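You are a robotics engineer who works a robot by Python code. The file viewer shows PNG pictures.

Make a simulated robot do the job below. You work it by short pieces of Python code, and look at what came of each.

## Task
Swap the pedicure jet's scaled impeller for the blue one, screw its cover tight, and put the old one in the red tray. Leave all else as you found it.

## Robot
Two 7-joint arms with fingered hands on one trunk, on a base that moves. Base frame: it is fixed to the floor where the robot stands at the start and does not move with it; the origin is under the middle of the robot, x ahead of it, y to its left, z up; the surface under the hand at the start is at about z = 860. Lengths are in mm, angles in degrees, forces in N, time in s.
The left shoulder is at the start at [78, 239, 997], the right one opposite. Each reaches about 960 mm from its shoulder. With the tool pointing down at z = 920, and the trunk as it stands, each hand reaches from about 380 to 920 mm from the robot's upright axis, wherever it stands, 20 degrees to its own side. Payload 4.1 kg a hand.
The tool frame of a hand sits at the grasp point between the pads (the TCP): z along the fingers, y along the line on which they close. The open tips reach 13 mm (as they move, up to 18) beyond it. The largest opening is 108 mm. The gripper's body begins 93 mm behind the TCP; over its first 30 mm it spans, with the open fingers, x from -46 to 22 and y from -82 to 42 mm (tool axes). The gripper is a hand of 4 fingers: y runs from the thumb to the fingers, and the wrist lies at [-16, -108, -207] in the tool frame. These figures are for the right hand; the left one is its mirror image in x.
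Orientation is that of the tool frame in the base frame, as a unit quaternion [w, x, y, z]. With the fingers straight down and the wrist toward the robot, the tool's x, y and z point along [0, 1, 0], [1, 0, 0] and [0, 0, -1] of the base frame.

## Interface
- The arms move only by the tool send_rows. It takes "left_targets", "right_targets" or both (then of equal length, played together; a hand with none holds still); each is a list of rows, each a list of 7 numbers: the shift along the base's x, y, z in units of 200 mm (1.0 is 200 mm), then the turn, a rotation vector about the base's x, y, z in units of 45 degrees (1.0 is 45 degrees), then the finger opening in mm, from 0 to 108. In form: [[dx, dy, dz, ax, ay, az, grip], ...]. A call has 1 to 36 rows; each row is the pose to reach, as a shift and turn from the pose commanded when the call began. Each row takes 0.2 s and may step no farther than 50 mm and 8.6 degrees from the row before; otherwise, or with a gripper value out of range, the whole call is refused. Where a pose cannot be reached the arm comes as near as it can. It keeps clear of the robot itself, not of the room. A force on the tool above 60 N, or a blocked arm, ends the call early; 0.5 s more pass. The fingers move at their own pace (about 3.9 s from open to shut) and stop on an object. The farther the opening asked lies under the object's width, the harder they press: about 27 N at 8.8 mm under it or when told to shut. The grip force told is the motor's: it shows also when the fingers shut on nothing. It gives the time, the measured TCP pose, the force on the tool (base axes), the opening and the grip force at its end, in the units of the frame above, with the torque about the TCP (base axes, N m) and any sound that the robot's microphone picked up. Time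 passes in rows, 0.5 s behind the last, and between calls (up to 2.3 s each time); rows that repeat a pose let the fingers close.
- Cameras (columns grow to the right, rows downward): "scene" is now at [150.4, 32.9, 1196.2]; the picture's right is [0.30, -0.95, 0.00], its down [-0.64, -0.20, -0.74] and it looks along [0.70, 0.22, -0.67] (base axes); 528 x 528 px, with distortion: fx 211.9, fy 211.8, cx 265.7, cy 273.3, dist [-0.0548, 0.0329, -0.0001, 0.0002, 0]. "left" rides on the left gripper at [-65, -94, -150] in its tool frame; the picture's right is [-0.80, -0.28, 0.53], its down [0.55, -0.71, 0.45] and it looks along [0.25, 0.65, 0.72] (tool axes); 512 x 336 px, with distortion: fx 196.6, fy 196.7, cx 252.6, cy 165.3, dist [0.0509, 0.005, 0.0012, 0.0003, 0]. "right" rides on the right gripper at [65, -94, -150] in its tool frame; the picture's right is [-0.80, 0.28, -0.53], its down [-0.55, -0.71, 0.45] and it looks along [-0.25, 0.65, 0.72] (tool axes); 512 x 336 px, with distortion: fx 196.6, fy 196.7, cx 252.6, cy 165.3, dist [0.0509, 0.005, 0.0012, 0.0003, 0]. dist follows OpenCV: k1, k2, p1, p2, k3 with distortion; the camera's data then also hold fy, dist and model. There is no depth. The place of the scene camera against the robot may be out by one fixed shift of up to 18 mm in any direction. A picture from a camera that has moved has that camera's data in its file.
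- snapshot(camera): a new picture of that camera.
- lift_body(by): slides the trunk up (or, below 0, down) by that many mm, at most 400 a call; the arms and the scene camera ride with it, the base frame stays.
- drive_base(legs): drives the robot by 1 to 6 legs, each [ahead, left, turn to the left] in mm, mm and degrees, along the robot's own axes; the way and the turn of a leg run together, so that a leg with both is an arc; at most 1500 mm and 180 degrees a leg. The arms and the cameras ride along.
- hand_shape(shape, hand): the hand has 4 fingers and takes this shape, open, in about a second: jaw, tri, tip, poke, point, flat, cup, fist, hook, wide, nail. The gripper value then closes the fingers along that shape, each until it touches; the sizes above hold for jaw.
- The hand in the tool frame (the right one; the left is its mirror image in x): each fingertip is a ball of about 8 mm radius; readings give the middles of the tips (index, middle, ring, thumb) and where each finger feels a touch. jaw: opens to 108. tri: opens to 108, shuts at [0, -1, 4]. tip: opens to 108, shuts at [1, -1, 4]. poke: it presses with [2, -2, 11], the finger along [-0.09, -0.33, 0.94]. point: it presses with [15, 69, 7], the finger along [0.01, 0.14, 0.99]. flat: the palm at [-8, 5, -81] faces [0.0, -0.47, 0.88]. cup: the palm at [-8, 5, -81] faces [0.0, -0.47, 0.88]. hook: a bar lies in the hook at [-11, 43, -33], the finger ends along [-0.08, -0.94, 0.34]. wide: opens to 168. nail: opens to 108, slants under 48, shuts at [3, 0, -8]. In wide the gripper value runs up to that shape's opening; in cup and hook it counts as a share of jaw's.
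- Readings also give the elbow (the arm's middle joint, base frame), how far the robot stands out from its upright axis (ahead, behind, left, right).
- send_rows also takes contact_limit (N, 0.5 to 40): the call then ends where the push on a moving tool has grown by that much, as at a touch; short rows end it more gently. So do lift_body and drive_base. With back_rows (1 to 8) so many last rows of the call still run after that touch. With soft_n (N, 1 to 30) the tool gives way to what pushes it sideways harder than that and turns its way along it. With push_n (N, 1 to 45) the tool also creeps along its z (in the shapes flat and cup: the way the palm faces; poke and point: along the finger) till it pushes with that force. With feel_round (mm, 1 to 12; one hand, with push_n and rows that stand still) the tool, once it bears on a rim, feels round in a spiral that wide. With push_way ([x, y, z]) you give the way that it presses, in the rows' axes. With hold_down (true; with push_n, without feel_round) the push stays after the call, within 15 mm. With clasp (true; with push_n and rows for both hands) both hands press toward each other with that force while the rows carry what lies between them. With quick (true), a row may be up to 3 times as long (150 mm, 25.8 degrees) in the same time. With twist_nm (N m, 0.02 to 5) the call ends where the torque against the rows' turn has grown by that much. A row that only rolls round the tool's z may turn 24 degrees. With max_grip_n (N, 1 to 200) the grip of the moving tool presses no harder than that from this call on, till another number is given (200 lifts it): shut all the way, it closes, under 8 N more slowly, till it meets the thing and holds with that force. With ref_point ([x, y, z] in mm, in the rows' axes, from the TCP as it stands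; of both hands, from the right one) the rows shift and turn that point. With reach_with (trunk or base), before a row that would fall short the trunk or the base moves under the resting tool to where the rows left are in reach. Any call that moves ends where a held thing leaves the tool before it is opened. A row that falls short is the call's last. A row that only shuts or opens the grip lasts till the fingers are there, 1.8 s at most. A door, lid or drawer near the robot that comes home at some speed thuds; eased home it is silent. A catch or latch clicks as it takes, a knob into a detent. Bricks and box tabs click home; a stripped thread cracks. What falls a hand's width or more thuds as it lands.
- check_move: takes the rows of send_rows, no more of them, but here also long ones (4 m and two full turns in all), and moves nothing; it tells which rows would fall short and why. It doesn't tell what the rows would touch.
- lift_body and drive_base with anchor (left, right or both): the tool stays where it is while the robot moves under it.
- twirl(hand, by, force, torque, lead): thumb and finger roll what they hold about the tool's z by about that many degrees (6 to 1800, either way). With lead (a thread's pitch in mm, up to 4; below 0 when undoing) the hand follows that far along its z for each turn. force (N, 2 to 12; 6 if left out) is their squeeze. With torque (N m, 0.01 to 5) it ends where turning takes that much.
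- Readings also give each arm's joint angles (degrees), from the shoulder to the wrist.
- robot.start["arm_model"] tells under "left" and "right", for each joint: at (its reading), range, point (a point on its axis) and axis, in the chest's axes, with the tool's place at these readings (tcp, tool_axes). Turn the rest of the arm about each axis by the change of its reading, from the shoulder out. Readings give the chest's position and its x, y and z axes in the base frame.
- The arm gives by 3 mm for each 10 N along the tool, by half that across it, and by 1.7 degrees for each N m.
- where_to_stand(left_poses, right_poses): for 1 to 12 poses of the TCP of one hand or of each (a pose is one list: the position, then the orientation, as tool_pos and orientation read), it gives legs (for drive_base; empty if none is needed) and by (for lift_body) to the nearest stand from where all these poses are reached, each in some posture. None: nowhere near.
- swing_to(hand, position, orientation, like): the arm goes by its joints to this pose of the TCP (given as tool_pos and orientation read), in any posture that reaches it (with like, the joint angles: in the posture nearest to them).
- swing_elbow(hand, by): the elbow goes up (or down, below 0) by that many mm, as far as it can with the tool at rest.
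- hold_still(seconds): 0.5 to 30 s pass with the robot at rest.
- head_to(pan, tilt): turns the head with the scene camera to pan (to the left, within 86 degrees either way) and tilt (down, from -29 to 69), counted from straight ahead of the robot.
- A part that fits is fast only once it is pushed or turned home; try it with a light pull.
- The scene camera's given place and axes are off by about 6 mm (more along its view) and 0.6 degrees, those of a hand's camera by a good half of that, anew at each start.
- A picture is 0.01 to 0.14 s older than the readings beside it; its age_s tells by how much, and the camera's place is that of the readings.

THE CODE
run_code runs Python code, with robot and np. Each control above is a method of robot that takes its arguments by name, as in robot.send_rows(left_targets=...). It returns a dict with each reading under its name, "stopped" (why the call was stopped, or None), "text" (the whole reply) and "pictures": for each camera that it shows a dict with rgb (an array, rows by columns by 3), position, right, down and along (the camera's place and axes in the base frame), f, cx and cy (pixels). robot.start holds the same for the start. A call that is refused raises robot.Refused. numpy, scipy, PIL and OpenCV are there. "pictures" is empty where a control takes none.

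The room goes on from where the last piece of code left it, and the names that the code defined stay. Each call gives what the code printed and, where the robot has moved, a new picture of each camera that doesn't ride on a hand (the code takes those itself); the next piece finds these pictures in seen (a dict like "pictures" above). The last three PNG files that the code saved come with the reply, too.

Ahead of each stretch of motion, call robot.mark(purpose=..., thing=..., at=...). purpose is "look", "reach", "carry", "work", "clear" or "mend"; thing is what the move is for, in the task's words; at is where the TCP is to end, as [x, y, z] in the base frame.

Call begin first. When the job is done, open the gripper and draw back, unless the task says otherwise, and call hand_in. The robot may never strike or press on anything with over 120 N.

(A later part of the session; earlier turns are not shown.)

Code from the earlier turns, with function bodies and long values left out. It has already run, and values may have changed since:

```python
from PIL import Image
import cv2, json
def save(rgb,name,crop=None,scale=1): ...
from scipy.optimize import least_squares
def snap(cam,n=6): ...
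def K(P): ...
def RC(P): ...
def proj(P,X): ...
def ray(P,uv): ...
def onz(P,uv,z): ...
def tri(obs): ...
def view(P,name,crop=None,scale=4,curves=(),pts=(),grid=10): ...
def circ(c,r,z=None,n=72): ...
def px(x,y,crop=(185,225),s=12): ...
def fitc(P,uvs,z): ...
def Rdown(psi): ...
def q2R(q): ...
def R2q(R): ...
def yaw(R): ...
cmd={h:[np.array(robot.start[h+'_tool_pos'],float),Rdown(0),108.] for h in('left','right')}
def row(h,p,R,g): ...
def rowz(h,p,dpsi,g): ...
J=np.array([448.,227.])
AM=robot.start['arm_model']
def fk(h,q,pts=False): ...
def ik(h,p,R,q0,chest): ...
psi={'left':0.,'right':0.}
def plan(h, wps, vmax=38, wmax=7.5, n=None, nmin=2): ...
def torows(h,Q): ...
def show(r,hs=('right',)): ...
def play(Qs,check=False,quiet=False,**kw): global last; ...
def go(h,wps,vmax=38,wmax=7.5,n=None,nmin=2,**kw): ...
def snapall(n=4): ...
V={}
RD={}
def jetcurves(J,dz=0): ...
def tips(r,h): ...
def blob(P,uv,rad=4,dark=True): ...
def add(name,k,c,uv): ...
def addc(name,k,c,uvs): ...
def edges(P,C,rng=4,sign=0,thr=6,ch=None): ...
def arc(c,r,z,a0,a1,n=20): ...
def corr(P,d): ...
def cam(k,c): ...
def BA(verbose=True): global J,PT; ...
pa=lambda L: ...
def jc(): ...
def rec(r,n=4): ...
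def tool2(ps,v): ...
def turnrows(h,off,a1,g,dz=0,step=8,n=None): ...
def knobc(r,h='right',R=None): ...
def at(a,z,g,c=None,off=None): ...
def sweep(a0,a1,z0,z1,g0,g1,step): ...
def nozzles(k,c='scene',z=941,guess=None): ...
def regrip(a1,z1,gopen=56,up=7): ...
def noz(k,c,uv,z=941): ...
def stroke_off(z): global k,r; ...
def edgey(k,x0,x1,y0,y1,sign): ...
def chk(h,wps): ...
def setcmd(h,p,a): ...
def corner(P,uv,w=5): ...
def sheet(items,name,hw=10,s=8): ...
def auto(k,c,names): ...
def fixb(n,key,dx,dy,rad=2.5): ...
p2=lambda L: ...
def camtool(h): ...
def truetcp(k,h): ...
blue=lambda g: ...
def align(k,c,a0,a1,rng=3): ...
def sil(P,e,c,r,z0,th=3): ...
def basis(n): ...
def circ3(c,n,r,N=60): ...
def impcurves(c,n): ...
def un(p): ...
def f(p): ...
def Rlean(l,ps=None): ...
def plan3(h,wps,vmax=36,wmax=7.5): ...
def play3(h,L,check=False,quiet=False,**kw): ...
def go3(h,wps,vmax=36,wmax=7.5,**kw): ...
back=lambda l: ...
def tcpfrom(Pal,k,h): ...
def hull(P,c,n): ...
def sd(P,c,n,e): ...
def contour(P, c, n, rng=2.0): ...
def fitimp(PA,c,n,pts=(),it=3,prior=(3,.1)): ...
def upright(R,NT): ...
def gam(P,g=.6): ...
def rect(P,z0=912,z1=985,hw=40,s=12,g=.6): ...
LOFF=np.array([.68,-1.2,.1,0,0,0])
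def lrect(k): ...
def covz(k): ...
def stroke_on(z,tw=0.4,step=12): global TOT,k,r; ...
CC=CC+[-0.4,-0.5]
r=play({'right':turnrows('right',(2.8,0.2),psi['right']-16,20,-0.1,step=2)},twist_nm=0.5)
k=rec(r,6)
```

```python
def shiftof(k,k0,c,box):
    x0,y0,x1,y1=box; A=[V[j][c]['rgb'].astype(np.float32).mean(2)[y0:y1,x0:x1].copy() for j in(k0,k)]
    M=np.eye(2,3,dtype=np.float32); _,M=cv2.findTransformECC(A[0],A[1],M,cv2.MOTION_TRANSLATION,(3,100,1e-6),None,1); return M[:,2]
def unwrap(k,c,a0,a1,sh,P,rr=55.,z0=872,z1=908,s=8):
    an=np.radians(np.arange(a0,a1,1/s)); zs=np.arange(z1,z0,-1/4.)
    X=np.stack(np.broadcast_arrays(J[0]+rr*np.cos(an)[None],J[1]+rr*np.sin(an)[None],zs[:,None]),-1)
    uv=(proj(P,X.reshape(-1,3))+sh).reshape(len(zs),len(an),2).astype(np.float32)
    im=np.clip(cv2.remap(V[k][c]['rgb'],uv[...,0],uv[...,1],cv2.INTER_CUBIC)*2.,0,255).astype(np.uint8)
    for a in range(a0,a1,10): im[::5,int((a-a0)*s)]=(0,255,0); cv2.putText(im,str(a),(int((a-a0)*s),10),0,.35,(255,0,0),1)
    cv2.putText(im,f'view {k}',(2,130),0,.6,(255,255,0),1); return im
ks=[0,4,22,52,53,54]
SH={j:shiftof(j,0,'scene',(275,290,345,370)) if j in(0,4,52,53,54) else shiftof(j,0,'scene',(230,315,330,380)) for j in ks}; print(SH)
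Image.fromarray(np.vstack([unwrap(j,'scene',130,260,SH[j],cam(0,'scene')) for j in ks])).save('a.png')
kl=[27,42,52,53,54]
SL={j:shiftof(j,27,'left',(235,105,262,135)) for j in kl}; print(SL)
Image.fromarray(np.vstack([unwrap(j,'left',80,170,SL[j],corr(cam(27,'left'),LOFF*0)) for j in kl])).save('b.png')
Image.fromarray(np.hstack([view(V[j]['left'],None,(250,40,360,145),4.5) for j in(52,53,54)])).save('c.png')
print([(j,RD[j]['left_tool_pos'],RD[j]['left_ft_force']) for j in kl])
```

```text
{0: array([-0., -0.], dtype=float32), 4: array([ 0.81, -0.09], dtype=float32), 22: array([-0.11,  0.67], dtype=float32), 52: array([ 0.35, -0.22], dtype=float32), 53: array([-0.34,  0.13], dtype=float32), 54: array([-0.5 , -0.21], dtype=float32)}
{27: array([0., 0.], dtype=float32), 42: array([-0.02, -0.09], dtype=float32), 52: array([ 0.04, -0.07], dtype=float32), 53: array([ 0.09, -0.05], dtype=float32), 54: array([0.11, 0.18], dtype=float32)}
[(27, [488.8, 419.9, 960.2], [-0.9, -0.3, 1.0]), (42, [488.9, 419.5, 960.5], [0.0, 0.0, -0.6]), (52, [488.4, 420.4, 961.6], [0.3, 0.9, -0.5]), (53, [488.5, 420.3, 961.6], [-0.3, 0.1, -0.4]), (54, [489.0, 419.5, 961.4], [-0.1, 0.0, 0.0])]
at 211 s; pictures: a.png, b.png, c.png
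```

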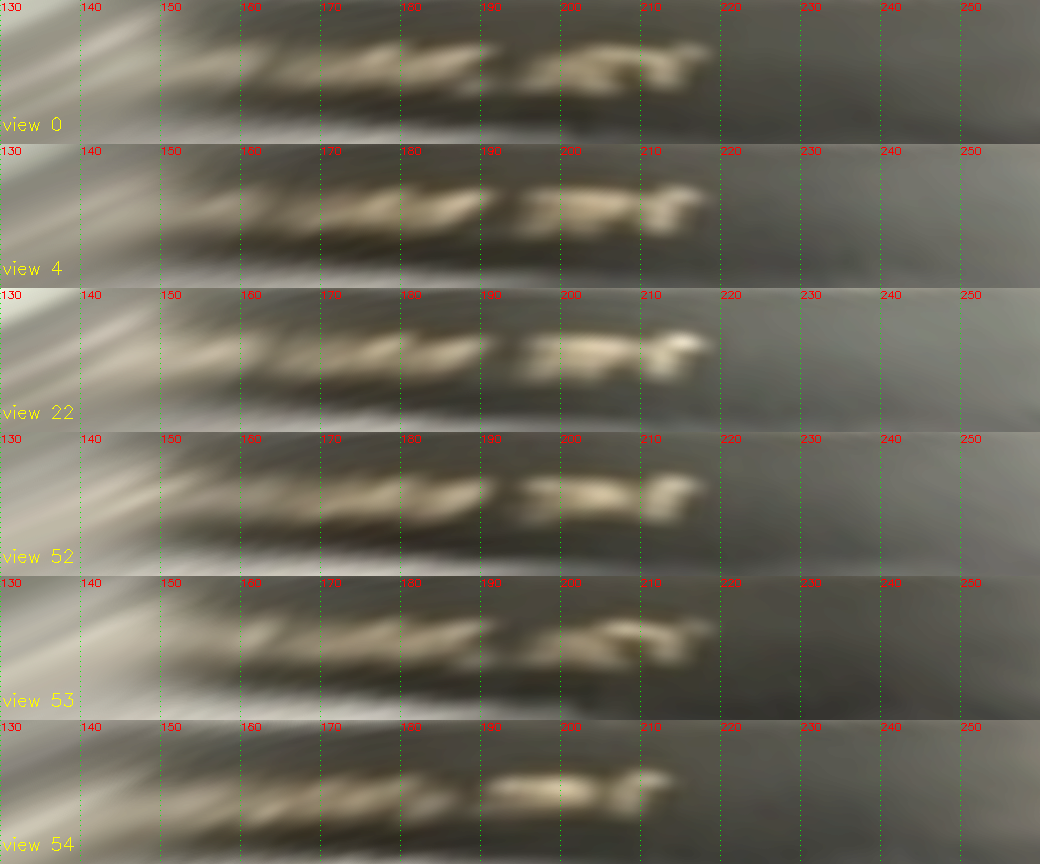

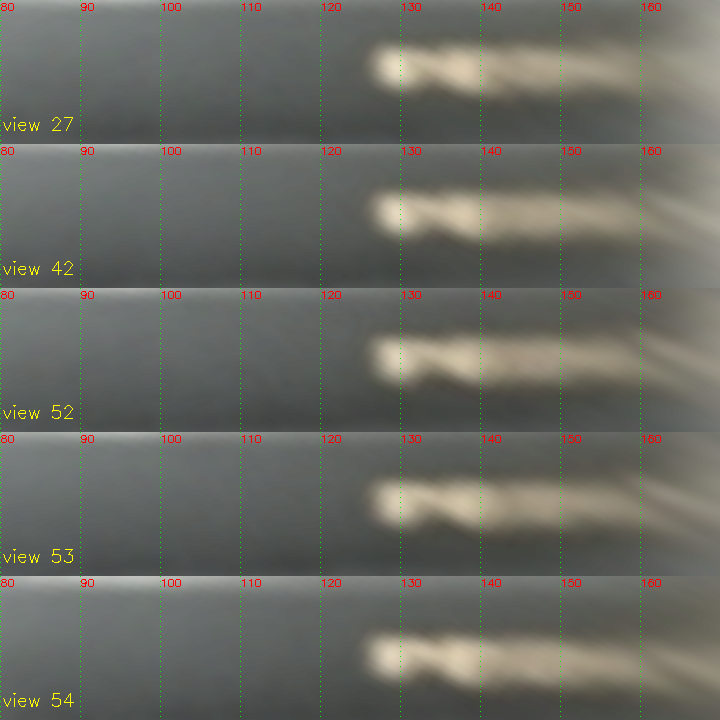

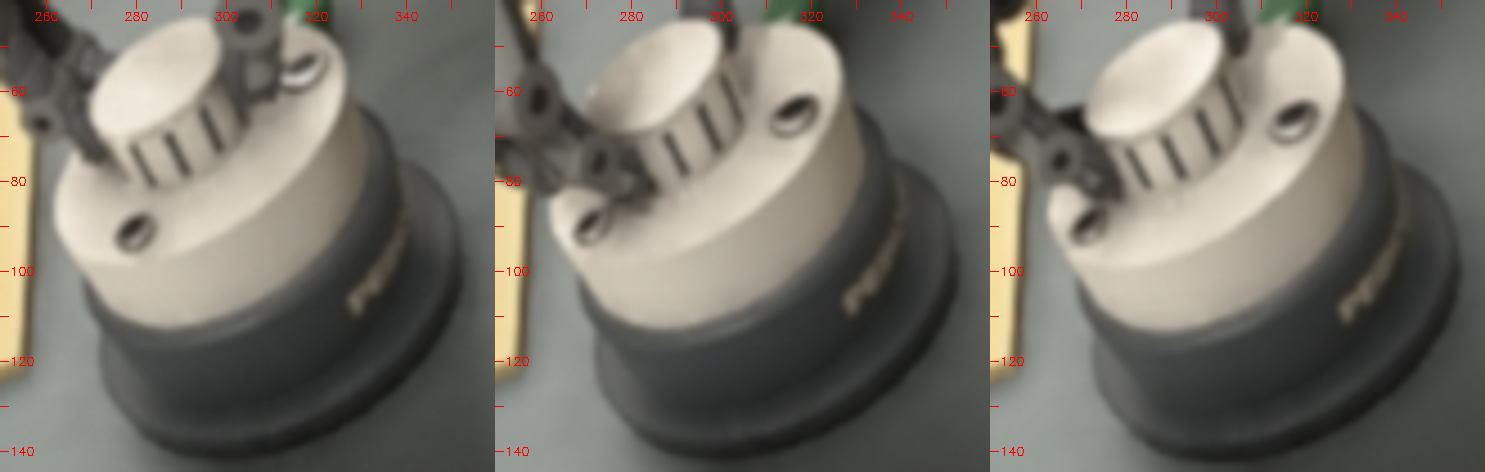

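```python
def phase(k,uv,ztop):
    P=cam(k,'right')
    ps=yaw(q2R(RD[k]['right_orientation']))
    c=np.array(J)
    for _ in range(2):
        e=edges(P,arc(c,47.8,ztop,ps+25,ps+135,20),4,thr=5)
        X=onz(P,e,ztop)[:,:2]; e2=edges(P,arc(c,48,ztop-28.7,ps+110,ps+185,14),4,thr=5); X2=onz(P,e2,ztop-28.7)[:,:2]
        c=least_squares(lambda p:np.r_[np.linalg.norm(X-p,axis=1)-47.8,np.linalg.norm(X2-p,axis=1)-47.9],c,loss='cauchy',f_scale=.4).x
    b=onz(P,blob(P,uv,5.5),ztop+3.2)[:2]-c
    a=np.degrees(np.arctan2(b[1],b[0]))%360
    print(k,'psi %.1f'%ps,'centre',c,'nozzle %.1f'%a,'r %.1f'%np.linalg.norm(b)); return c,a
ph={}
for j,uv,z in((3,(217.5,238),939),(4,(215.3,237),939.2),(19,(209.5,183),947),(45,(209,183),947),(53,(201,204.7),939),(54,(197,213),939)): ph[j]=phase(j,uv,z)
def unw(k,c):
    P=cam(k,'right'); an=np.radians(np.arange(110,235,1/8)); zs=np.arange(908,872,-1/4.)
    X=np.stack(np.broadcast_arrays(c[0]+55*np.cos(an)[None],c[1]+55*np.sin(an)[None],zs[:,None]),-1)
    uv=proj(P,X.reshape(-1,3)).reshape(len(zs),len(an),2).astype(np.float32)
    im=np.clip(cv2.remap(P['rgb'],uv[...,0],uv[...,1],cv2.INTER_CUBIC)*2.5,0,255).astype(np.uint8)
    for a in range(110,235,10): im[::5,int((a-110)*8)]=(0,255,0); cv2.putText(im,str(a),(int((a-110)*8),10),0,.35,(255,0,0),1)
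    return im
Image.fromarray(np.vstack([unw(j,ph[j][0]) for j in(3,4,53,54)])).save('a.png')
Image.fromarray(np.hstack([view(cam(j,'right'),None,(170,150,290,280),4) for j in(45,52,53)])).save('b.png')
```

```text
3 psi -24.9 centre [451.32 227.54] nozzle 143.1 r 36.6
4 psi -5.5 centre [450.9  227.22] nozzle 159.9 r 37.0
19 psi 74.7 centre [449.77 228.77] nozzle 154.1 r 36.8
45 psi 75.2 centre [450.13 227.79] nozzle 157.7 r 36.3
53 psi 40.7 centre [450.91 229.09] nozzle 157.1 r 36.5
54 psi 24.5 centre [450.41 228.73] nozzle 154.3 r 37.0
at 211 s; pictures: a.png, b.png
```

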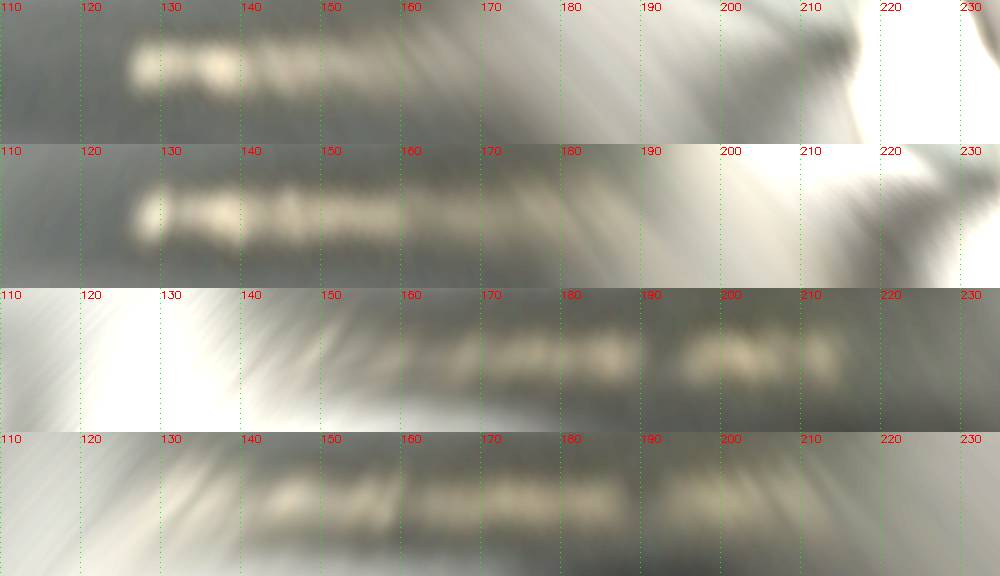

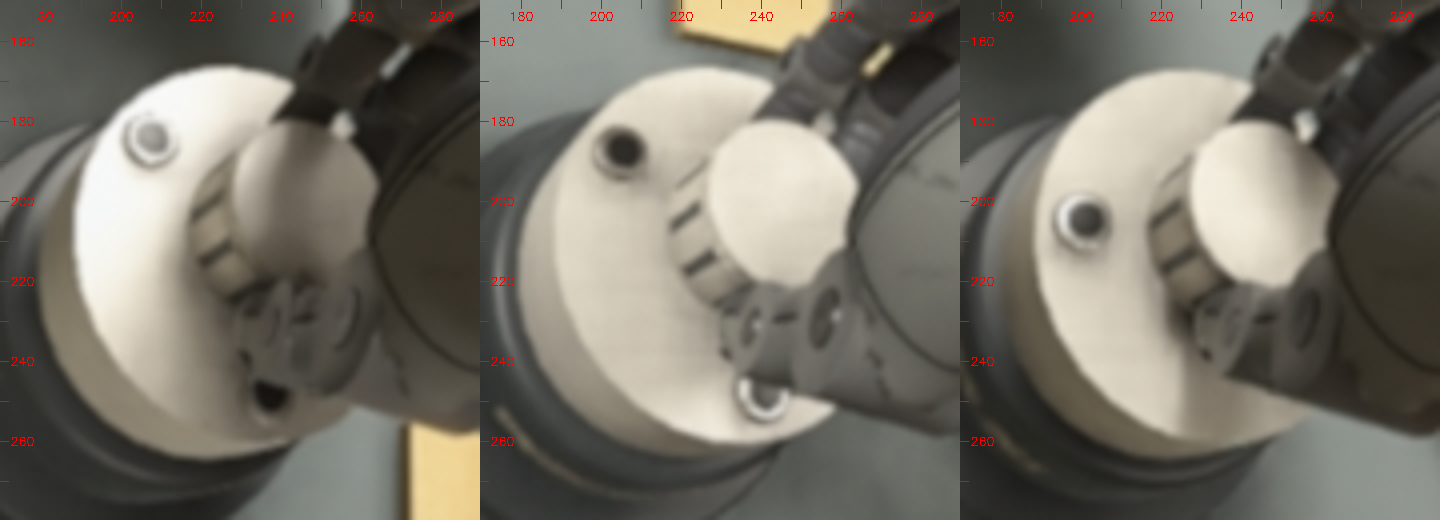

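```python
robot.mark(purpose='clear',thing="the jet's cover",at=[480,100,1040])
r=robot.send_rows(right_targets=[[0,0,0,0,0,0,62]]); cmd['right'][2]=62.; show(r)
k=rec(r,4)
P5=cam(5,'right')
print('tray corner',tri([(cam(0,'scene'),(91,193)),(cam(0,'left'),(161.5,238))]),proj(P5,[[710,916,890]]))
print('cabinet foot',onz(P5,[(125,0),(160,27),(185,47)],0), onz(cam(34,'right'),[(67,130),(117,126),(0,122),(48,118),(15,125)],0))
print('base corners',tri([(cam(24,'scene'),(255,446)),(cam(24,'left'),(422,248))]),tri([(cam(24,'scene'),(317,470)),(cam(24,'left'),(415,179))]))
print(r['stands out'],r['left_elbow'],r['right_elbow'])
fl=lambda y:np.array([[x,y,0.] for x in np.linspace(-250,330,12)])
view(P5,'a.png',None,2,[fl(y) for y in(400,600,800,1000,1200)],grid=20)
view(cam(34,'right'),'b.png',None,2,[fl(y)[4:] for y in(400,600,800,1000,1200)],grid=20)
view(cam(38,'right'),'c.png',None,2,[],grid=20)
```

```text
t 214.6 stopped: None
  right [454.3, 222.1, 959.2] psi 25.6 zaxis [-0.004, 0.0, -1.0] F [0.1, -0.1, 0.2] T [0.03, -0.03, 0.02] gap 62.0 grip 0.2
   tips [[9.3, 37.7, 4.4], [-9.3, 39.4, 3.9], [-27.1, -7.4, -59.9], [-3.9, -38.9, 3.0]] q [118.0, 20.4, -73.4, 92.1, -98.2, 77.2, -103.8]
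   left_mean force : [-0.02, 0.07, -0.29]
   left_touch : [[-4.5, 4.4, 4.1], [7.3, 6.8, 4.0], None, [1.8, -10.3, 3.7]]
   right_mean force : [-0.4, 0.12, 0.05]
   right joints allow a turn about the tool's z of : [50.0, -50.0]
view 55
tray corner (array([701.7 , 898.82, 883.87]), [array([-0.3,  0.1]), array([ 0.1, -0.4])]) [[313.43  51.25]]
cabinet foot [[-243.76 2043.27    0.  ]
 [  21.   1991.86    0.  ]
 [ 239.02 1938.16    0.  ]] [[-476.71 1935.59    0.  ]
 [-107.36 1884.52    0.  ]
 [-960.36 2191.28    0.  ]
 [-650.89 2168.35    0.  ]
 [-849.56 2116.42    0.  ]]
base corners (array([271.22, 116.41, 136.46]), [array([-1. ,  0.8]), array([-1.5, -1. ])]) (array([ 262.77, -111.48,  233.83]), [array([-1.1,  1.2]), array([-1.6, -0.8])])
[548.0, 289.0, 658.0, 303.0] [117.5, 572.7, 1176.9] [424.9, -164.1, 1202.0]
at 215 s; pictures: scene, a.png, b.png, c.png
```

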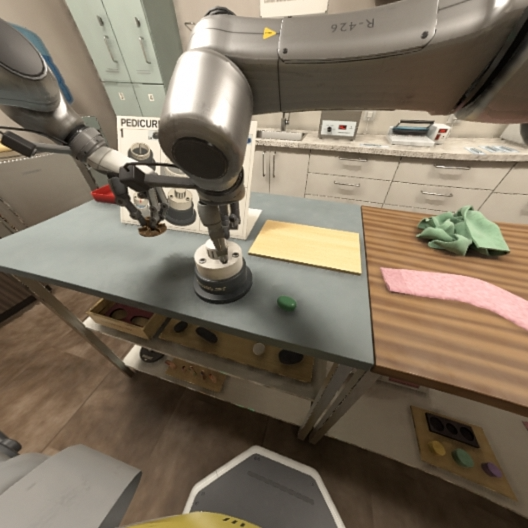

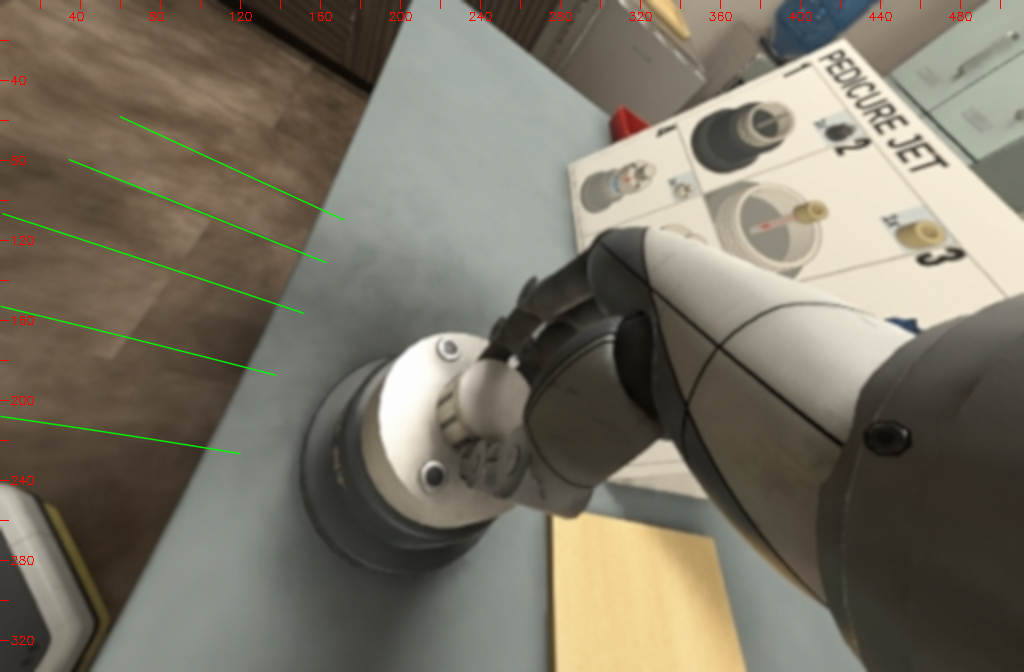

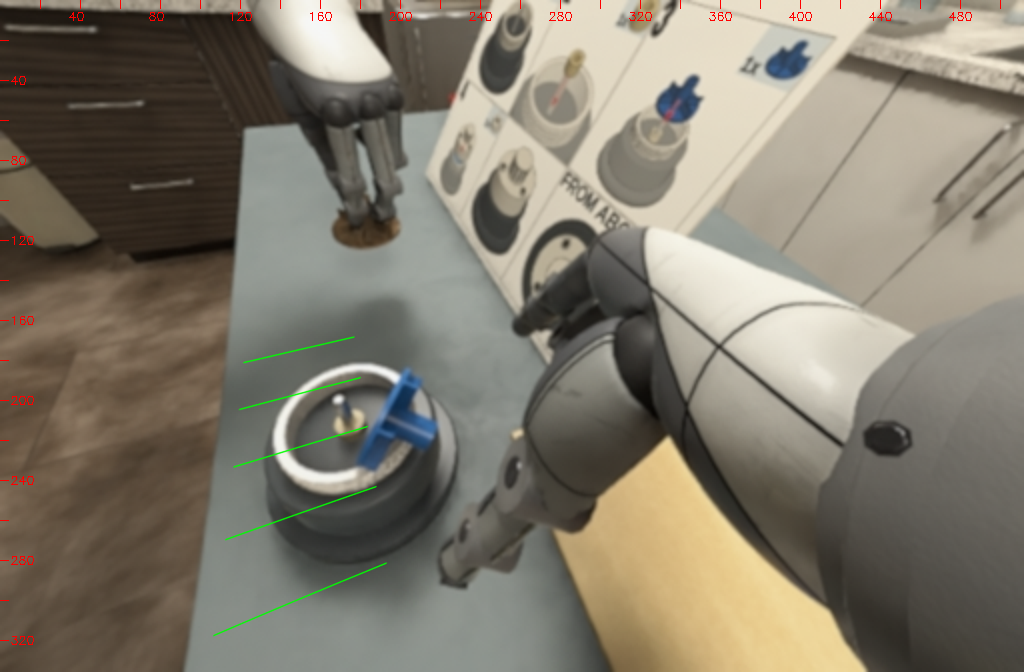

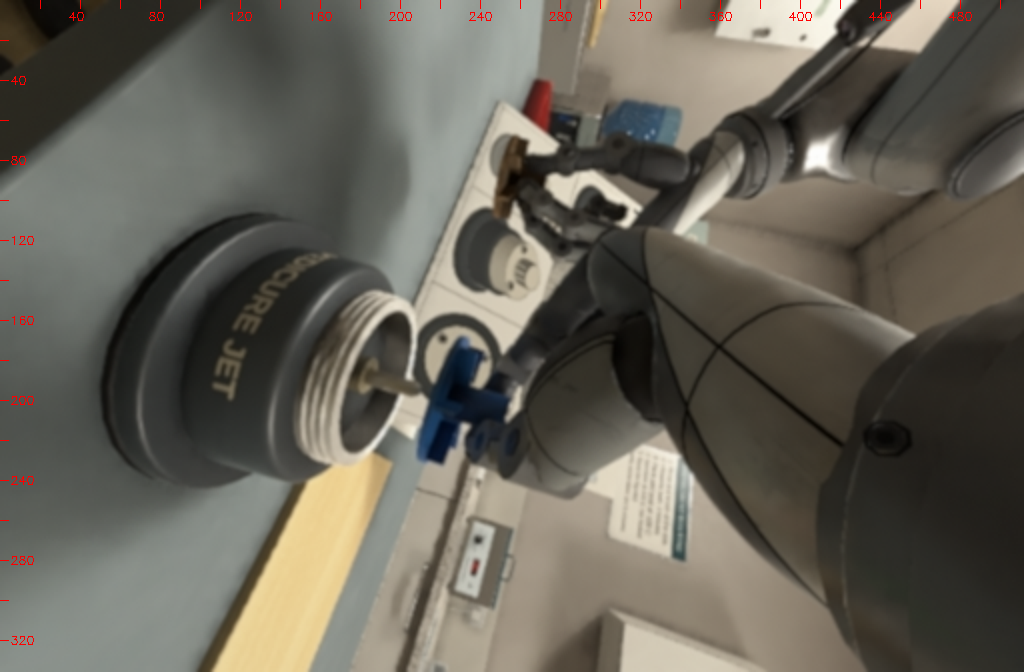

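```python
p=cmd['right'][0].copy()
W=[[p[0],p[1]-2,995,psi['right'],62],[462,150,1032,28,70],[480,-20,1040,32,80]]
Q=plan('right',W,vmax=34)
t=robot.check_move(right_targets=torows('right',Q))['text']; print(t)
print(robot.where_to_stand(left_poses=[[780,820,895,*R2q(Rdown(-15))],[780,820,960,*R2q(Rdown(-15))]])['text'])
if t.startswith('every row'):
    r=play({'right':Q})
    k=rec(r,6); KDONE=k
    Image.fromarray(np.hstack([view(cam(j,'scene'),None,(185,210,305,320),5) for j in(0,k)])).save('a.png')
    robot.mark(purpose='carry',thing="the scaled impeller (to the red tray)",at=[780,820,895])
    r=robot.drive_base(legs=[[-8,500,0]]); show(r,('left','right')); print(r['robot x, y, heading'])
    k=rec(r,6)
    view(cam(k,'scene'),'b.png',(120,100,400,320),4)
    view(cam(k,'left'),'c.png',None,2.2,grid=20)
```

```text
every row is in reach
right fingertips at the last pose, as now bent (base frame): [[507.0, 7.0, 1035.0], [517.0, -8.0, 1036.0], [486.0, -48.0, 1100.0], [448.0, -44.0, 1037.0]]
legs: [[75.0, 375.0, 0.0], [0.0, 0.0, -15.0]]
by: 0.0
t 217.2 stopped: None
  right [480.9, -19.7, 1041.7] psi 30.9 zaxis [0.003, 0.005, -1.0] F [-0.5, 0.4, 0.1] T [-0.01, 0.01, 0.0] gap 77.6 grip 0.0
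   tips [[10.1, 47.0, 4.2], [-9.2, 47.7, 4.0], [-27.1, -7.4, -59.9], [-5.0, -47.2, 2.3]] q [108.0, 58.5, -63.2, 111.3, -86.2, 78.0, -128.7]
   left_touch : [[-5.4, 4.4, 3.9], [7.3, 6.0, 4.0], None, [1.1, -10.1, 2.6]]
   right joints allow a turn about the tool's z of : [350.0, -30.0]
view 56
t 220.9 stopped: None
  left [477.1, 928.4, 962.2] psi -65.8 zaxis [-0.008, 0.0, -1.0] F [0.3, 0.1, -0.9] T [-0.01, -0.04, 0.01] gap 7.7 grip 13.9
   tips [[-10.4, 6.4, 4.3], [10.0, 10.0, 4.8], [26.8, -4.4, -70.6], [-0.3, -16.0, 3.3]] q [-21.8, 117.8, 33.7, 105.8, 145.3, -65.5, -48.2]
  right [471.7, 487.6, 1041.3] psi 31.0 zaxis [0.003, 0.005, -1.0] F [0.1, 0.4, 0.1] T [-0.03, -0.01, 0.01] gap 77.6 grip 0.1
   tips [[10.1, 47.0, 4.2], [-9.2, 47.7, 4.0], [-27.1, -7.4, -59.9], [-5.0, -47.2, 2.3]] q [108.1, 58.5, -63.2, 111.3, -86.2, 78.1, -128.7]
   left_touch : [[-4.8, 3.9, 3.5], [7.2, 5.8, 4.1], None, [1.0, -9.3, 4.7]]
[-6.5, 510.1, 0.0]
view 57
at 221 s; pictures: scene, a.png, b.png, c.png
```

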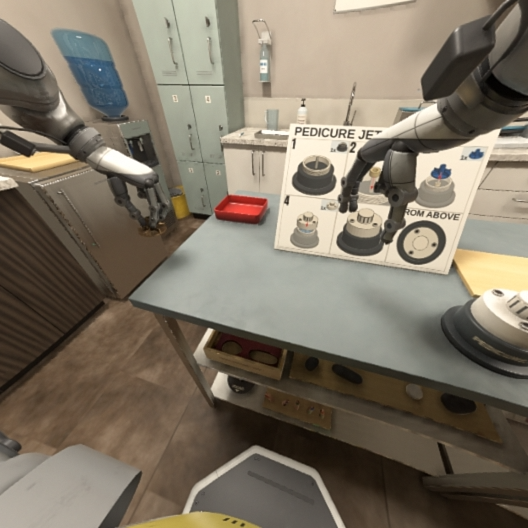

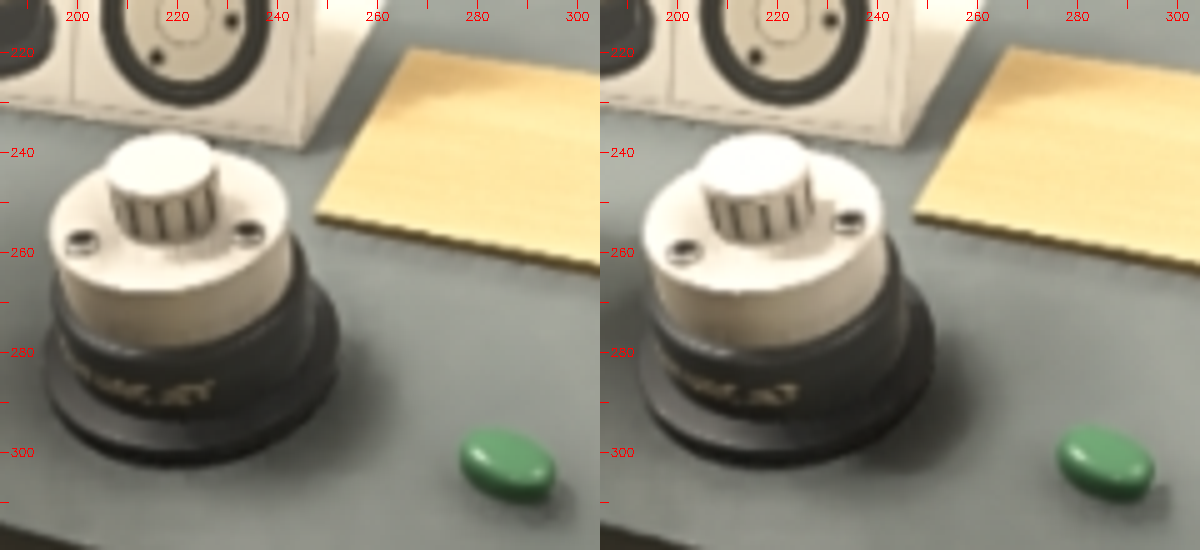

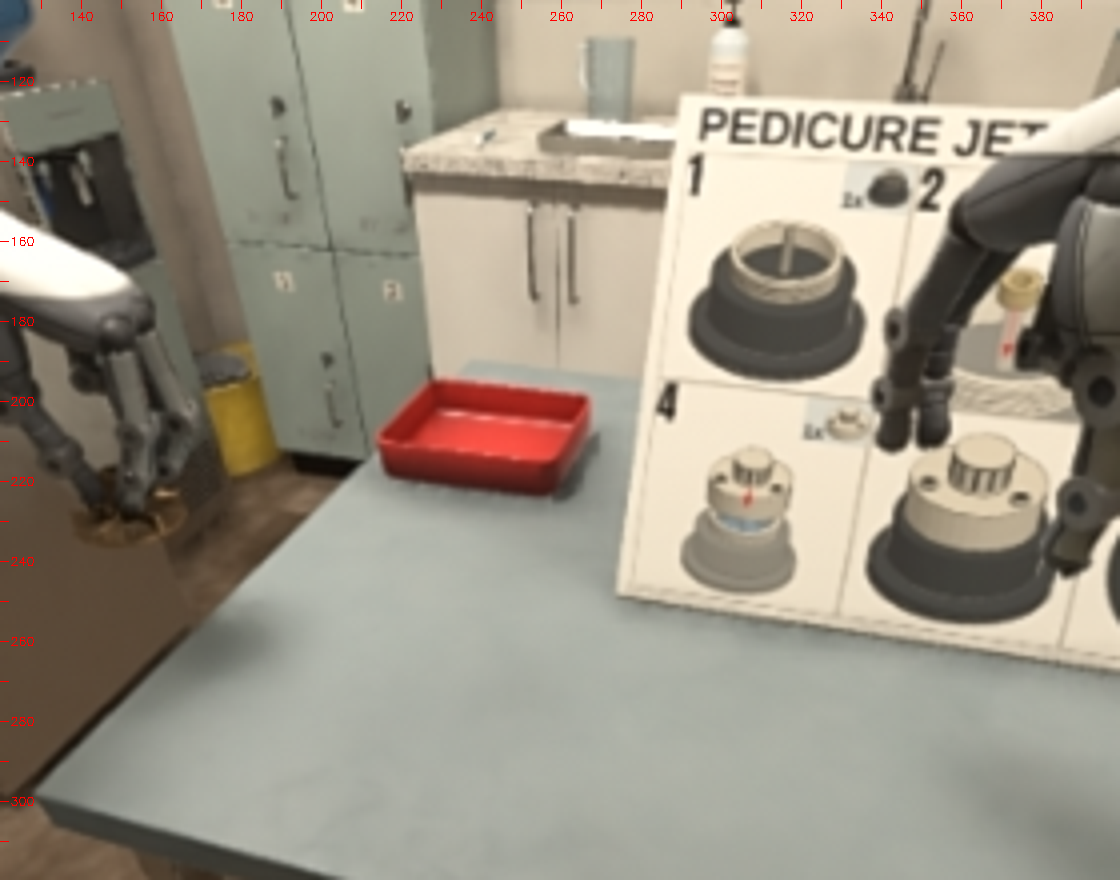

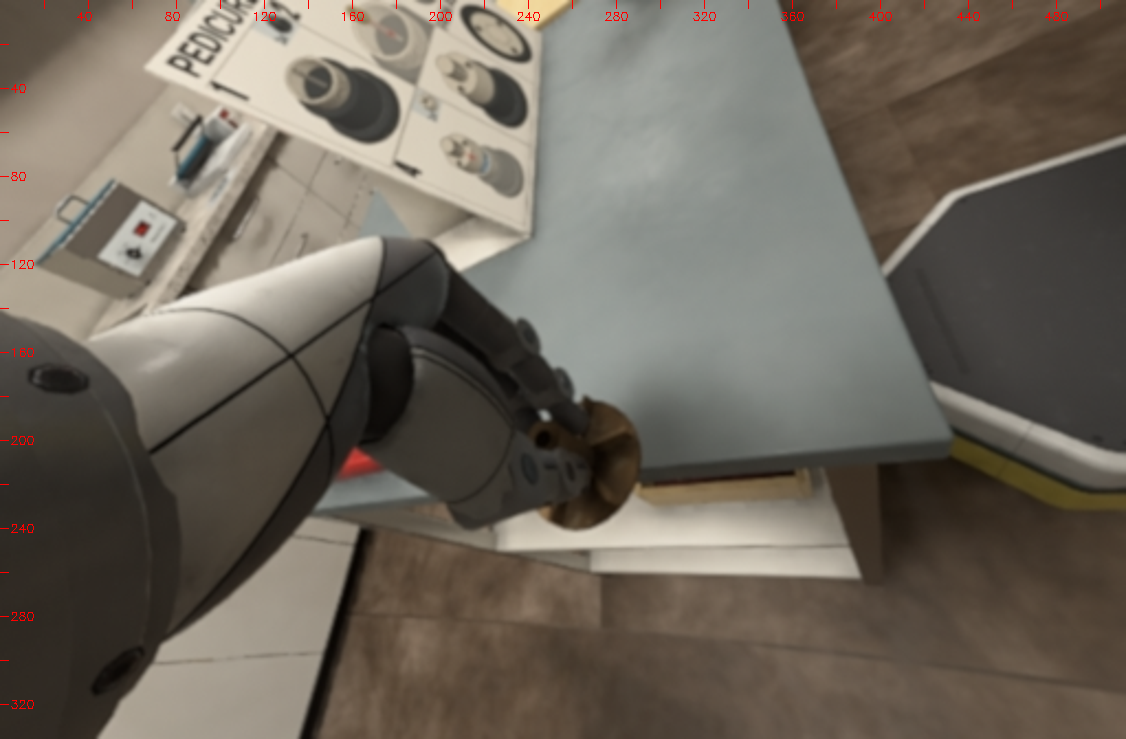

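```python
P=cam(k,'scene')
top=onz(P,[(213.5,209.3),(259.5,215.5),(268,198.5),(227,194.3)],888); print(top,top.mean(0))
print('foot',onz(P,[(216,219),(257,223.5)],859))
print('board edge',onz(P,(273.7,248.3),859),tri([(P,(290,123.5)),(cam(k,'left'),(66,30.5))]),tri([(P,(273.7,248.3)),(cam(k,'left'),(242.5,107.5))]))
TC=top.mean(0)
setcmd('left',np.array(r['left_tool_pos'])+[.5,0,-.5],-65.8); cmd['left'][2]=0.
setcmd('right',r['right_tool_pos'],31.)
W=[[620,880,965,-42,0],[TC[0]-12,TC[1]+4,950,-22,0],[TC[0],TC[1],915,-20,0]]
Q=plan('left',W,vmax=30,wmax=6)
play({'left':np.vstack([Q,[TC[0],TC[1],885,-20,0]])},check=True)
q,e=ik('left',np.array([TC[0],TC[1],890]),Rdown(-20),np.array(r['left_joint angles']),np.array(r['chest position'])); print(q.round(),e,(fk('left',q,True)[2][[3,5]]+r['chest position']).round())
view(P,'b.png',(195,175,295,255),10,[circ(TC,31,862),np.vstack([top,top[:1]])])
```

```text
[[700.4  893.51 888.  ]
 [705.06 739.33 888.  ]
 [833.16 751.4  888.  ]
 [823.34 904.06 888.  ]] [765.49 822.07 888.  ]
foot [[692.36 885.22 859.  ]
 [705.1  748.1  859.  ]]
board edge [593.84 661.81 859.  ] (array([ 739.39,  670.79, 1121.83]), [array([0. , 0.2]), array([-0.4, -0.2])]) (array([588.96, 661.31, 860.  ]), [array([-0.3,  0.8]), array([-0.9, -0.4])])
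left hand would fall short: row 10, 11, 12, 13, 14, 15 (row 10: joint 1, 2 at its end (1 is at the shoulder); short by 11.0 mm and 1.0 degrees; another posture of the arm reaches the last pose; with reach_with the robot looks for a place from which the rows are in reach)
left fingertips at the last pose, as now bent (base frame): [[769.0, 812.0, 881.0], [779.0, 829.0, 881.0], [772.0, 850.0, 956.0], [751.0, 828.0, 882.0]]
[-66. 147.  58.  92.  98. -25.  28.] 44.9294249907376 [[ 289.  978. 1180.]
 [ 609.  888. 1090.]]
at 221 s; pictures: scene, b.png
```

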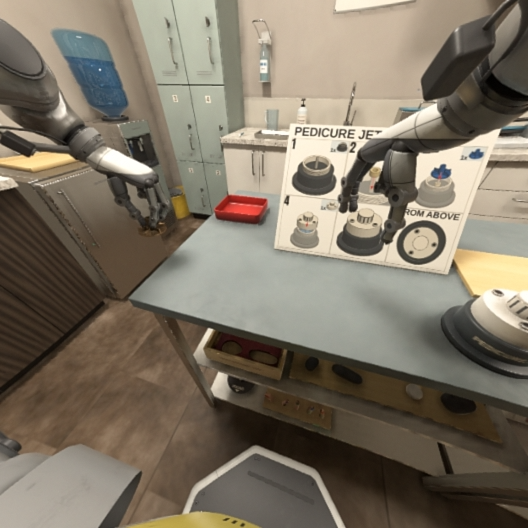

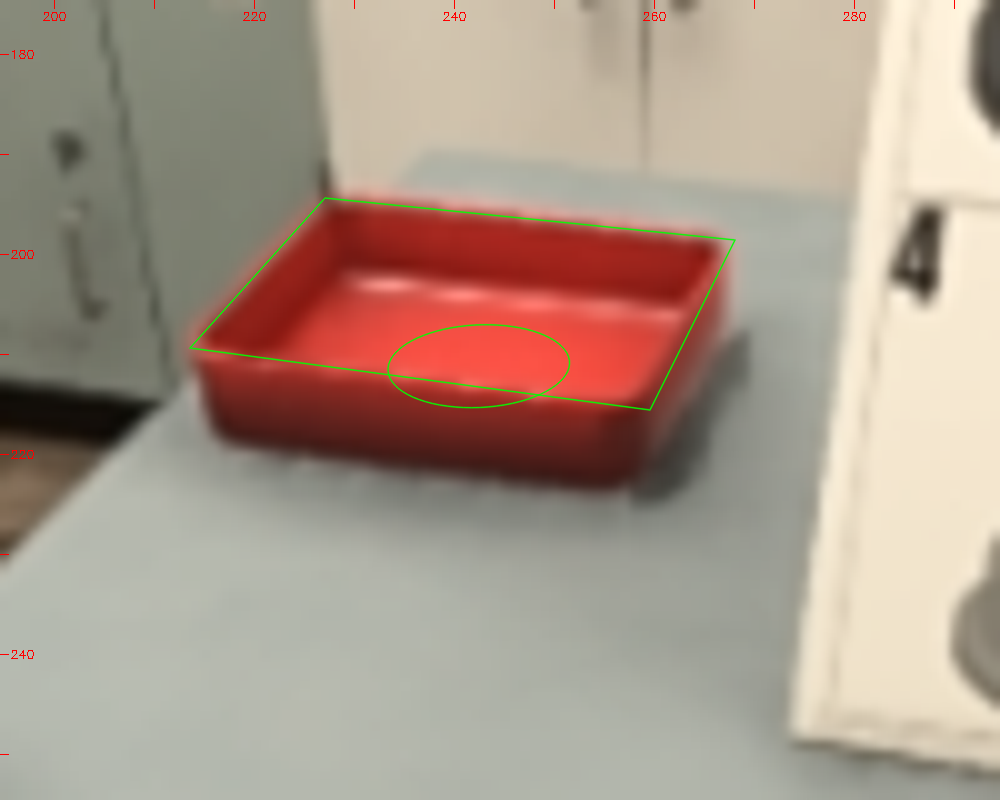

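```python
TC=np.array([759.,819.])
for a in(-66,-50,-35,0,15):
    W=[[620,885,965,(-66+a)/2,0],[TC[0]-12,TC[1]+4,950,a,0],[TC[0],TC[1],915,a,0]]
    Q=plan('left',W,vmax=30,wmax=6); print(a,robot.check_move(left_targets=torows('left',np.vstack([Q,[TC[0],TC[1],885,a,0]])))['text'].split('\n')[0])
chN=np.array(r['chest position']); qL=np.array(r['left_joint angles'])
def ike(h,p,R,q0,chest,ez):
    m=AM[h]; lo,hi=np.array(m['range']).T; Rm=R.as_matrix()
    def f(q):
        T,RR,PP=fk(h,q,True); return np.r_[T-(p-chest),200*cv2.Rodrigues(RR@Rm.T)[0].ravel(),.3*(PP[3][2]+chest[2]-ez),.002*(q-q0)]
    s=least_squares(f,np.clip(q0,lo+.1,hi-.1),bounds=(lo,hi),max_nfev=80); return s.x,np.linalg.norm(s.fun[:6])
q=qL.copy()
for ez in range(1180,880,-40):
    q,e=ike('left',cmd['left'][0],cmd['left'][1],q,chN,ez); print(ez,q.round(),round(e,1),(fk('left',q,True)[2][3]+chN).round())
q=np.array([87,45,-60,90,100,-70,100.])
for ez in(980,1040,1100,1160):
    q,e=ike('left',np.array([*TC,950]),Rdown(-20),np.array([70,50,-40,80,120,-90,40.]),chN,ez); print('goal',ez,q.round(),round(e,1),(fk('left',q,True)[2][3]+chN).round())
```

```text
-66 left hand would fall short: row 8, 9, 10, 11, 12, 13, 14 (row 8: joint 1, 2 at its end (1 is at the shoulder); short by 24.0 mm and 0.0 degrees; another posture of the arm reaches the last pose; with reach_with the robot looks for a place from which the rows are in reach)
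-50 left hand would fall short: row 9, 10, 11, 12, 13, 14 (row 9: joint 1, 2 at its end (1 is at the shoulder); short by 34.0 mm and 2.0 degrees; another posture of the arm reaches the last pose; with reach_with the robot looks for a place from which the rows are in reach)
-35 left hand would fall short: row 9, 10, 11, 12, 13, 14 (row 9: joint 1, 2 at its end (1 is at the shoulder); short by 12.0 mm and 1.0 degrees; another posture of the arm reaches the last pose; with reach_with the robot looks for a place from which the rows are in reach)
0 left hand would fall short: row 12, 13, 14, 15, 16 (row 12: joint 1, 2 at its end (1 is at the shoulder); short by 22.0 mm and 4.0 degrees; another posture of the arm reaches the last pose; with reach_with the robot looks for a place from which the rows are in reach)
15 left hand would fall short: row 13, 14, 15, 16, 17, 18 (row 13: joint 1, 2 at its end (1 is at the shoulder); short by 11.0 mm and 3.0 degrees; another posture of the arm reaches the last pose; with reach_with the robot looks for a place from which the rows are in reach)
1180 [-21. 118.  31. 105. 147. -65. -50.] 0.0 [ 110. 1077. 1180.]
1140 [-66. 114.  81. 105. 138. -69. -44.] 0.2 [ 111. 1093. 1145.]
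1100 [-66. 114.  81. 105. 138. -69. -44.] 2.1 [ 109. 1094. 1145.]
1060 [-66. 113.  81. 106. 137. -68. -44.] 3.9 [ 106. 1094. 1144.]
1020 [-66. 113.  81. 106. 137. -68. -44.] 5.7 [ 104. 1095. 1143.]
980 [-66. 112.  81. 107. 137. -67. -44.] 7.6 [ 101. 1096. 1142.]
940 [-66. 112.  81. 107. 137. -67. -44.] 9.6 [  98. 1097. 1141.]
900 [-66. 111.  81. 108. 137. -66. -44.] 11.5 [  95. 1098. 1140.]
goal 980 [ 68.  53. -30.  85.  68. -86.  16.] 0.0 [386. 972. 980.]
goal 1040 [ 76.  62. -50.  86.  79. -73.  20.] 0.0 [ 365.  998. 1040.]
goal 1100 [ 88.  68. -72.  87.  89. -61.  21.] 0.0 [ 349. 1001. 1100.]
goal 1160 [103.  68. -96.  87. 100. -50.  20.] 0.0 [ 339.  986. 1160.]
at 221 s; pictures: scene
```

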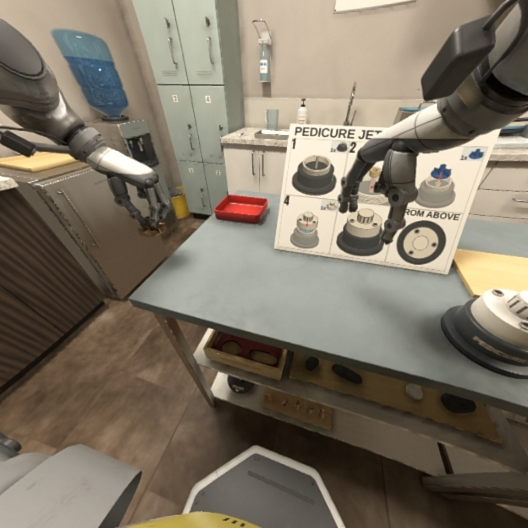

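```python
def sim(goalp,a,ez,verbose=True):
    qg,e=ike('left',np.array(goalp,float),Rdown(a),np.array([70,50,-40,80,120,-90,40.]),chN,ez)
    print('goal',goalp,a,ez,qg.round(),round(e,1))
    for t in np.linspace(0,1,9):
        T,RR,PP=fk('left',qL+(qg-qL)*t,True)
        print('   tcp',(T+chN).round(),'tilt %.0f'%np.degrees(np.arccos(min(1,-RR[2,2]))),'psi %.0f'%np.degrees(np.arctan2(RR[1,1],RR[0,1])),'elbow',(PP[3]+chN).round(),'cam',(T+chN+RR@[-65,-94,-150]).round())
    return qg
for ez in(1000,1060,1120): sim([755,822,965],-30,ez)
```

```text
goal [755, 822, 965] -30 1000 [ 70.  55. -32.  81.  77. -85.   5.] 0.0
   tcp [476. 924. 966.] tilt 0 psi -66 elbow [ 109. 1079. 1177.] cam [ 378.  983. 1116.]
   tcp [486. 984. 973.] tilt 3 psi -56 elbow [  90. 1101. 1135.] cam [ 372. 1027. 1117.]
   tcp [ 501. 1026.  964.] tilt 5 psi -48 elbow [  91. 1117. 1087.] cam [ 379. 1059. 1105.]
   tcp [ 526. 1046.  945.] tilt 7 psi -41 elbow [ 113. 1124. 1039.] cam [ 402. 1073. 1085.]
   tcp [ 564. 1042.  924.] tilt 8 psi -36 elbow [ 154. 1119.  999.] cam [ 442. 1066. 1066.]
   tcp [ 612. 1015.  910.] tilt 9 psi -33 elbow [ 208. 1102.  972.] cam [ 494. 1036. 1055.]
   tcp [665. 965. 910.] tilt 8 psi -32 elbow [ 269. 1073.  963.] cam [ 551.  982. 1060.]
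   tcp [714. 899. 928.] tilt 5 psi -31 elbow [ 331. 1030.  972.] cam [ 603.  906. 1080.]
   tcp [755. 822. 965.] tilt 0 psi -30 elbow [ 384.  976. 1000.] cam [ 641.  813. 1115.]
goal [755, 822, 965] -30 1060 [ 79.  64. -53.  82.  89. -72.   7.] 0.0
   tcp [476. 924. 966.] tilt 0 psi -66 elbow [ 109. 1079. 1177.] cam [ 378.  983. 1116.]
   tcp [487. 979. 970.] tilt 3 psi -55 elbow [  91. 1099. 1141.] cam [ 375. 1023. 1114.]
   tcp [ 504. 1016.  959.] tilt 6 psi -46 elbow [  93. 1114. 1099.] cam [ 385. 1051. 1100.]
   tcp [ 532. 1031.  940.] tilt 9 psi -40 elbow [ 114. 1121. 1059.] cam [ 411. 1062. 1081.]
   tcp [ 571. 1022.  920.] tilt 11 psi -35 elbow [ 153. 1118. 1027.] cam [ 452. 1052. 1063.]
   tcp [618. 992. 908.] tilt 12 psi -33 elbow [ 204. 1105. 1008.] cam [ 504. 1020. 1055.]
   tcp [668. 945. 910.] tilt 10 psi -32 elbow [ 260. 1080. 1007.] cam [ 558.  967. 1061.]
   tcp [715. 886. 928.] tilt 7 psi -31 elbow [ 316. 1044. 1025.] cam [ 606.  896. 1081.]
   tcp [755. 822. 965.] tilt 0 psi -30 elbow [ 362.  998. 1060.] cam [ 641.  813. 1115.]
goal [755, 822, 965] -30 1120 [ 93.  68. -76.  82. 101. -60.   5.] 0.0
   tcp [476. 924. 966.] tilt 0 psi -66 elbow [ 109. 1079. 1177.] cam [ 378.  983. 1116.]
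   tcp [489. 976. 966.] tilt 3 psi -54 elbow [  92. 1098. 1144.] cam [ 377. 1022. 1110.]
   tcp [ 509. 1008.  952.] tilt 8 psi -45 elbow [  95. 1112. 1105.] cam [ 390. 1047. 1092.]
   tcp [ 539. 1016.  930.] tilt 12 psi -39 elbow [ 118. 1119. 1069.] cam [ 419. 1054. 1070.]
   tcp [ 580. 1001.  910.] tilt 14 psi -34 elbow [ 158. 1116. 1044.] cam [ 463. 1039. 1053.]
   tcp [627. 966. 899.] tilt 15 psi -32 elbow [ 209. 1102. 1034.] cam [ 515. 1003. 1046.]
   tcp [675. 919. 903.] tilt 13 psi -32 elbow [ 263. 1077. 1044.] cam [ 567.  949. 1054.]
   tcp [718. 868. 924.] tilt 8 psi -31 elbow [ 311. 1042. 1073.] cam [ 611.  883. 1078.]
   tcp [755. 822. 965.] tilt 0 psi -30 elbow [ 347.  997. 1120.] cam [ 641.  813. 1115.]
at 221 s; pictures: none, as the robot has not moved
```

```python
GP=[752,822,1025]
qg=sim(GP,-25,1070)
path=np.array([fk('left',qL+(qg-qL)*t)[0]+chN for t in np.linspace(0,1,40)])
near=path[(path[:,1]<960)&(path[:,0]>630)]; print('lowest near tray',near[:,2].min(),'lowest',path[:,2].min())
if near[:,2].min()>945:
    robot.mark(purpose='carry',thing="the scaled impeller (into the red tray)",at=[759,819,890])
    try:
        r=robot.swing_to(hand='left',position=GP,orientation=[float(a) for a in R2q(Rdown(-25))],like=[float(a) for a in qg]); show(r,('left',)); print(r['left_elbow'])
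        setcmd('left',GP,-25.)
        k=rec(r,4)
        view(cam(k,'left'),'c.png',None,2.2,[circ(TC,31,862)],grid=20)
        view(cam(k,'scene'),'b.png',(160,100,310,255),6,[circ(TC,31,862)])
    except robot.Refused as e: print('refused',e)
```

```text
goal [752, 822, 1025] -25 1070 [ 82.  61. -45.  80.  84. -81.  11.] 0.0
   tcp [476. 924. 966.] tilt 0 psi -66 elbow [ 109. 1079. 1177.] cam [ 378.  983. 1116.]
   tcp [487. 981. 976.] tilt 3 psi -55 elbow [  91. 1100. 1139.] cam [ 374. 1025. 1121.]
   tcp [ 503. 1020.  971.] tilt 5 psi -46 elbow [  93. 1114. 1096.] cam [ 383. 1053. 1112.]
   tcp [ 530. 1036.  957.] tilt 8 psi -39 elbow [ 117. 1121. 1055.] cam [ 408. 1065. 1098.]
   tcp [ 570. 1029.  943.] tilt 10 psi -34 elbow [ 158. 1117. 1023.] cam [ 451. 1056. 1087.]
   tcp [ 618. 1000.  938.] tilt 11 psi -31 elbow [ 213. 1102. 1006.] cam [ 504. 1023. 1086.]
   tcp [669. 951. 948.] tilt 10 psi -29 elbow [ 272. 1074. 1008.] cam [ 559.  968. 1100.]
   tcp [716. 890. 977.] tilt 6 psi -28 elbow [ 329. 1033. 1030.] cam [ 607.  893. 1131.]
   tcp [ 752.  822. 1025.] tilt 0 psi -25 elbow [ 374.  982. 1070.] cam [ 639.  803. 1175.]
lowest near tray 946.9204459554355 lowest 937.7238842288026
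refused it found no way there; nothing moved
at 221 s; pictures: scene
```

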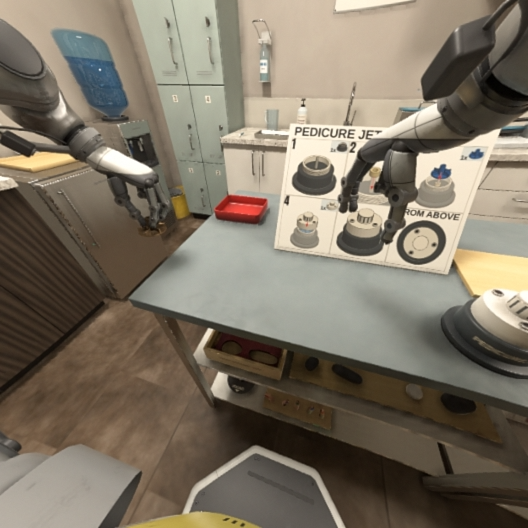

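```python
cands={
'a':[[503,1020,972,-46,0],[570,1030,965,-34,0],[669,951,960,-29,0]],
'b':[[520,985,975,-40,0],[640,940,965,-25,0]],
'c':[[490,1060,975,-46,0],[570,1090,965,-34,0],[690,980,960,-29,0]],
'd':[[490,980,975,-20,0],[600,950,965,-10,0]],
'e':[[480,1020,975,-20,0],[560,1040,965,-10,0],[680,950,960,-15,0]],
'f':[[480,1100,975,-40,0],[580,1140,965,-30,0],[710,1000,960,-25,0]]}
for nme,W in cands.items():
    Q=plan('left',W+[[TC[0]-6,TC[1]+10,950,-22,0],[TC[0],TC[1],915,-20,0]],vmax=34,wmax=7)
    print(nme,len(Q),robot.check_move(left_targets=torows('left',np.vstack([Q,[TC[0],TC[1],885,-20,0]])))['text'].split('\n')[0])
```

```text
a 17 left hand would fall short: row 13, 14, 15, 16, 17, 18 (row 13: joint 1, 2 at its end (1 is at the shoulder); short by 14.0 mm and 0.0 degrees; another posture of the arm reaches the last pose; with reach_with the robot looks for a place from which the rows are in reach)
b 16 left hand would fall short: row 12, 13, 14, 15, 16, 17 (row 12: joint 1, 2 at its end (1 is at the shoulder); short by 4.0 mm and 0.0 degrees; another posture of the arm reaches the last pose; with reach_with the robot looks for a place from which the rows are in reach)
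c 20 left hand would fall short: row 16, 17, 18, 19, 20, 21 (row 16: joint 1, 2 at its end (1 is at the shoulder); short by 38.0 mm and 1.0 degrees; another posture of the arm reaches the last pose; with reach_with the robot looks for a place from which the rows are in reach)
d 20 left hand would fall short: row 17, 18, 19, 20, 21 (row 17: joint 1, 2 at its end (1 is at the shoulder); short by 28.0 mm and 2.0 degrees; another posture of the arm reaches the last pose; with reach_with the robot looks for a place from which the rows are in reach)
e 21 left hand would fall short: row 18, 19, 20, 21, 22 (row 18: joint 1, 2 at its end (1 is at the shoulder); short by 36.0 mm and 2.0 degrees; another posture of the arm reaches the last pose; with reach_with the robot looks for a place from which the rows are in reach)
f 23 every row is in reach
at 221 s; pictures: scene
```

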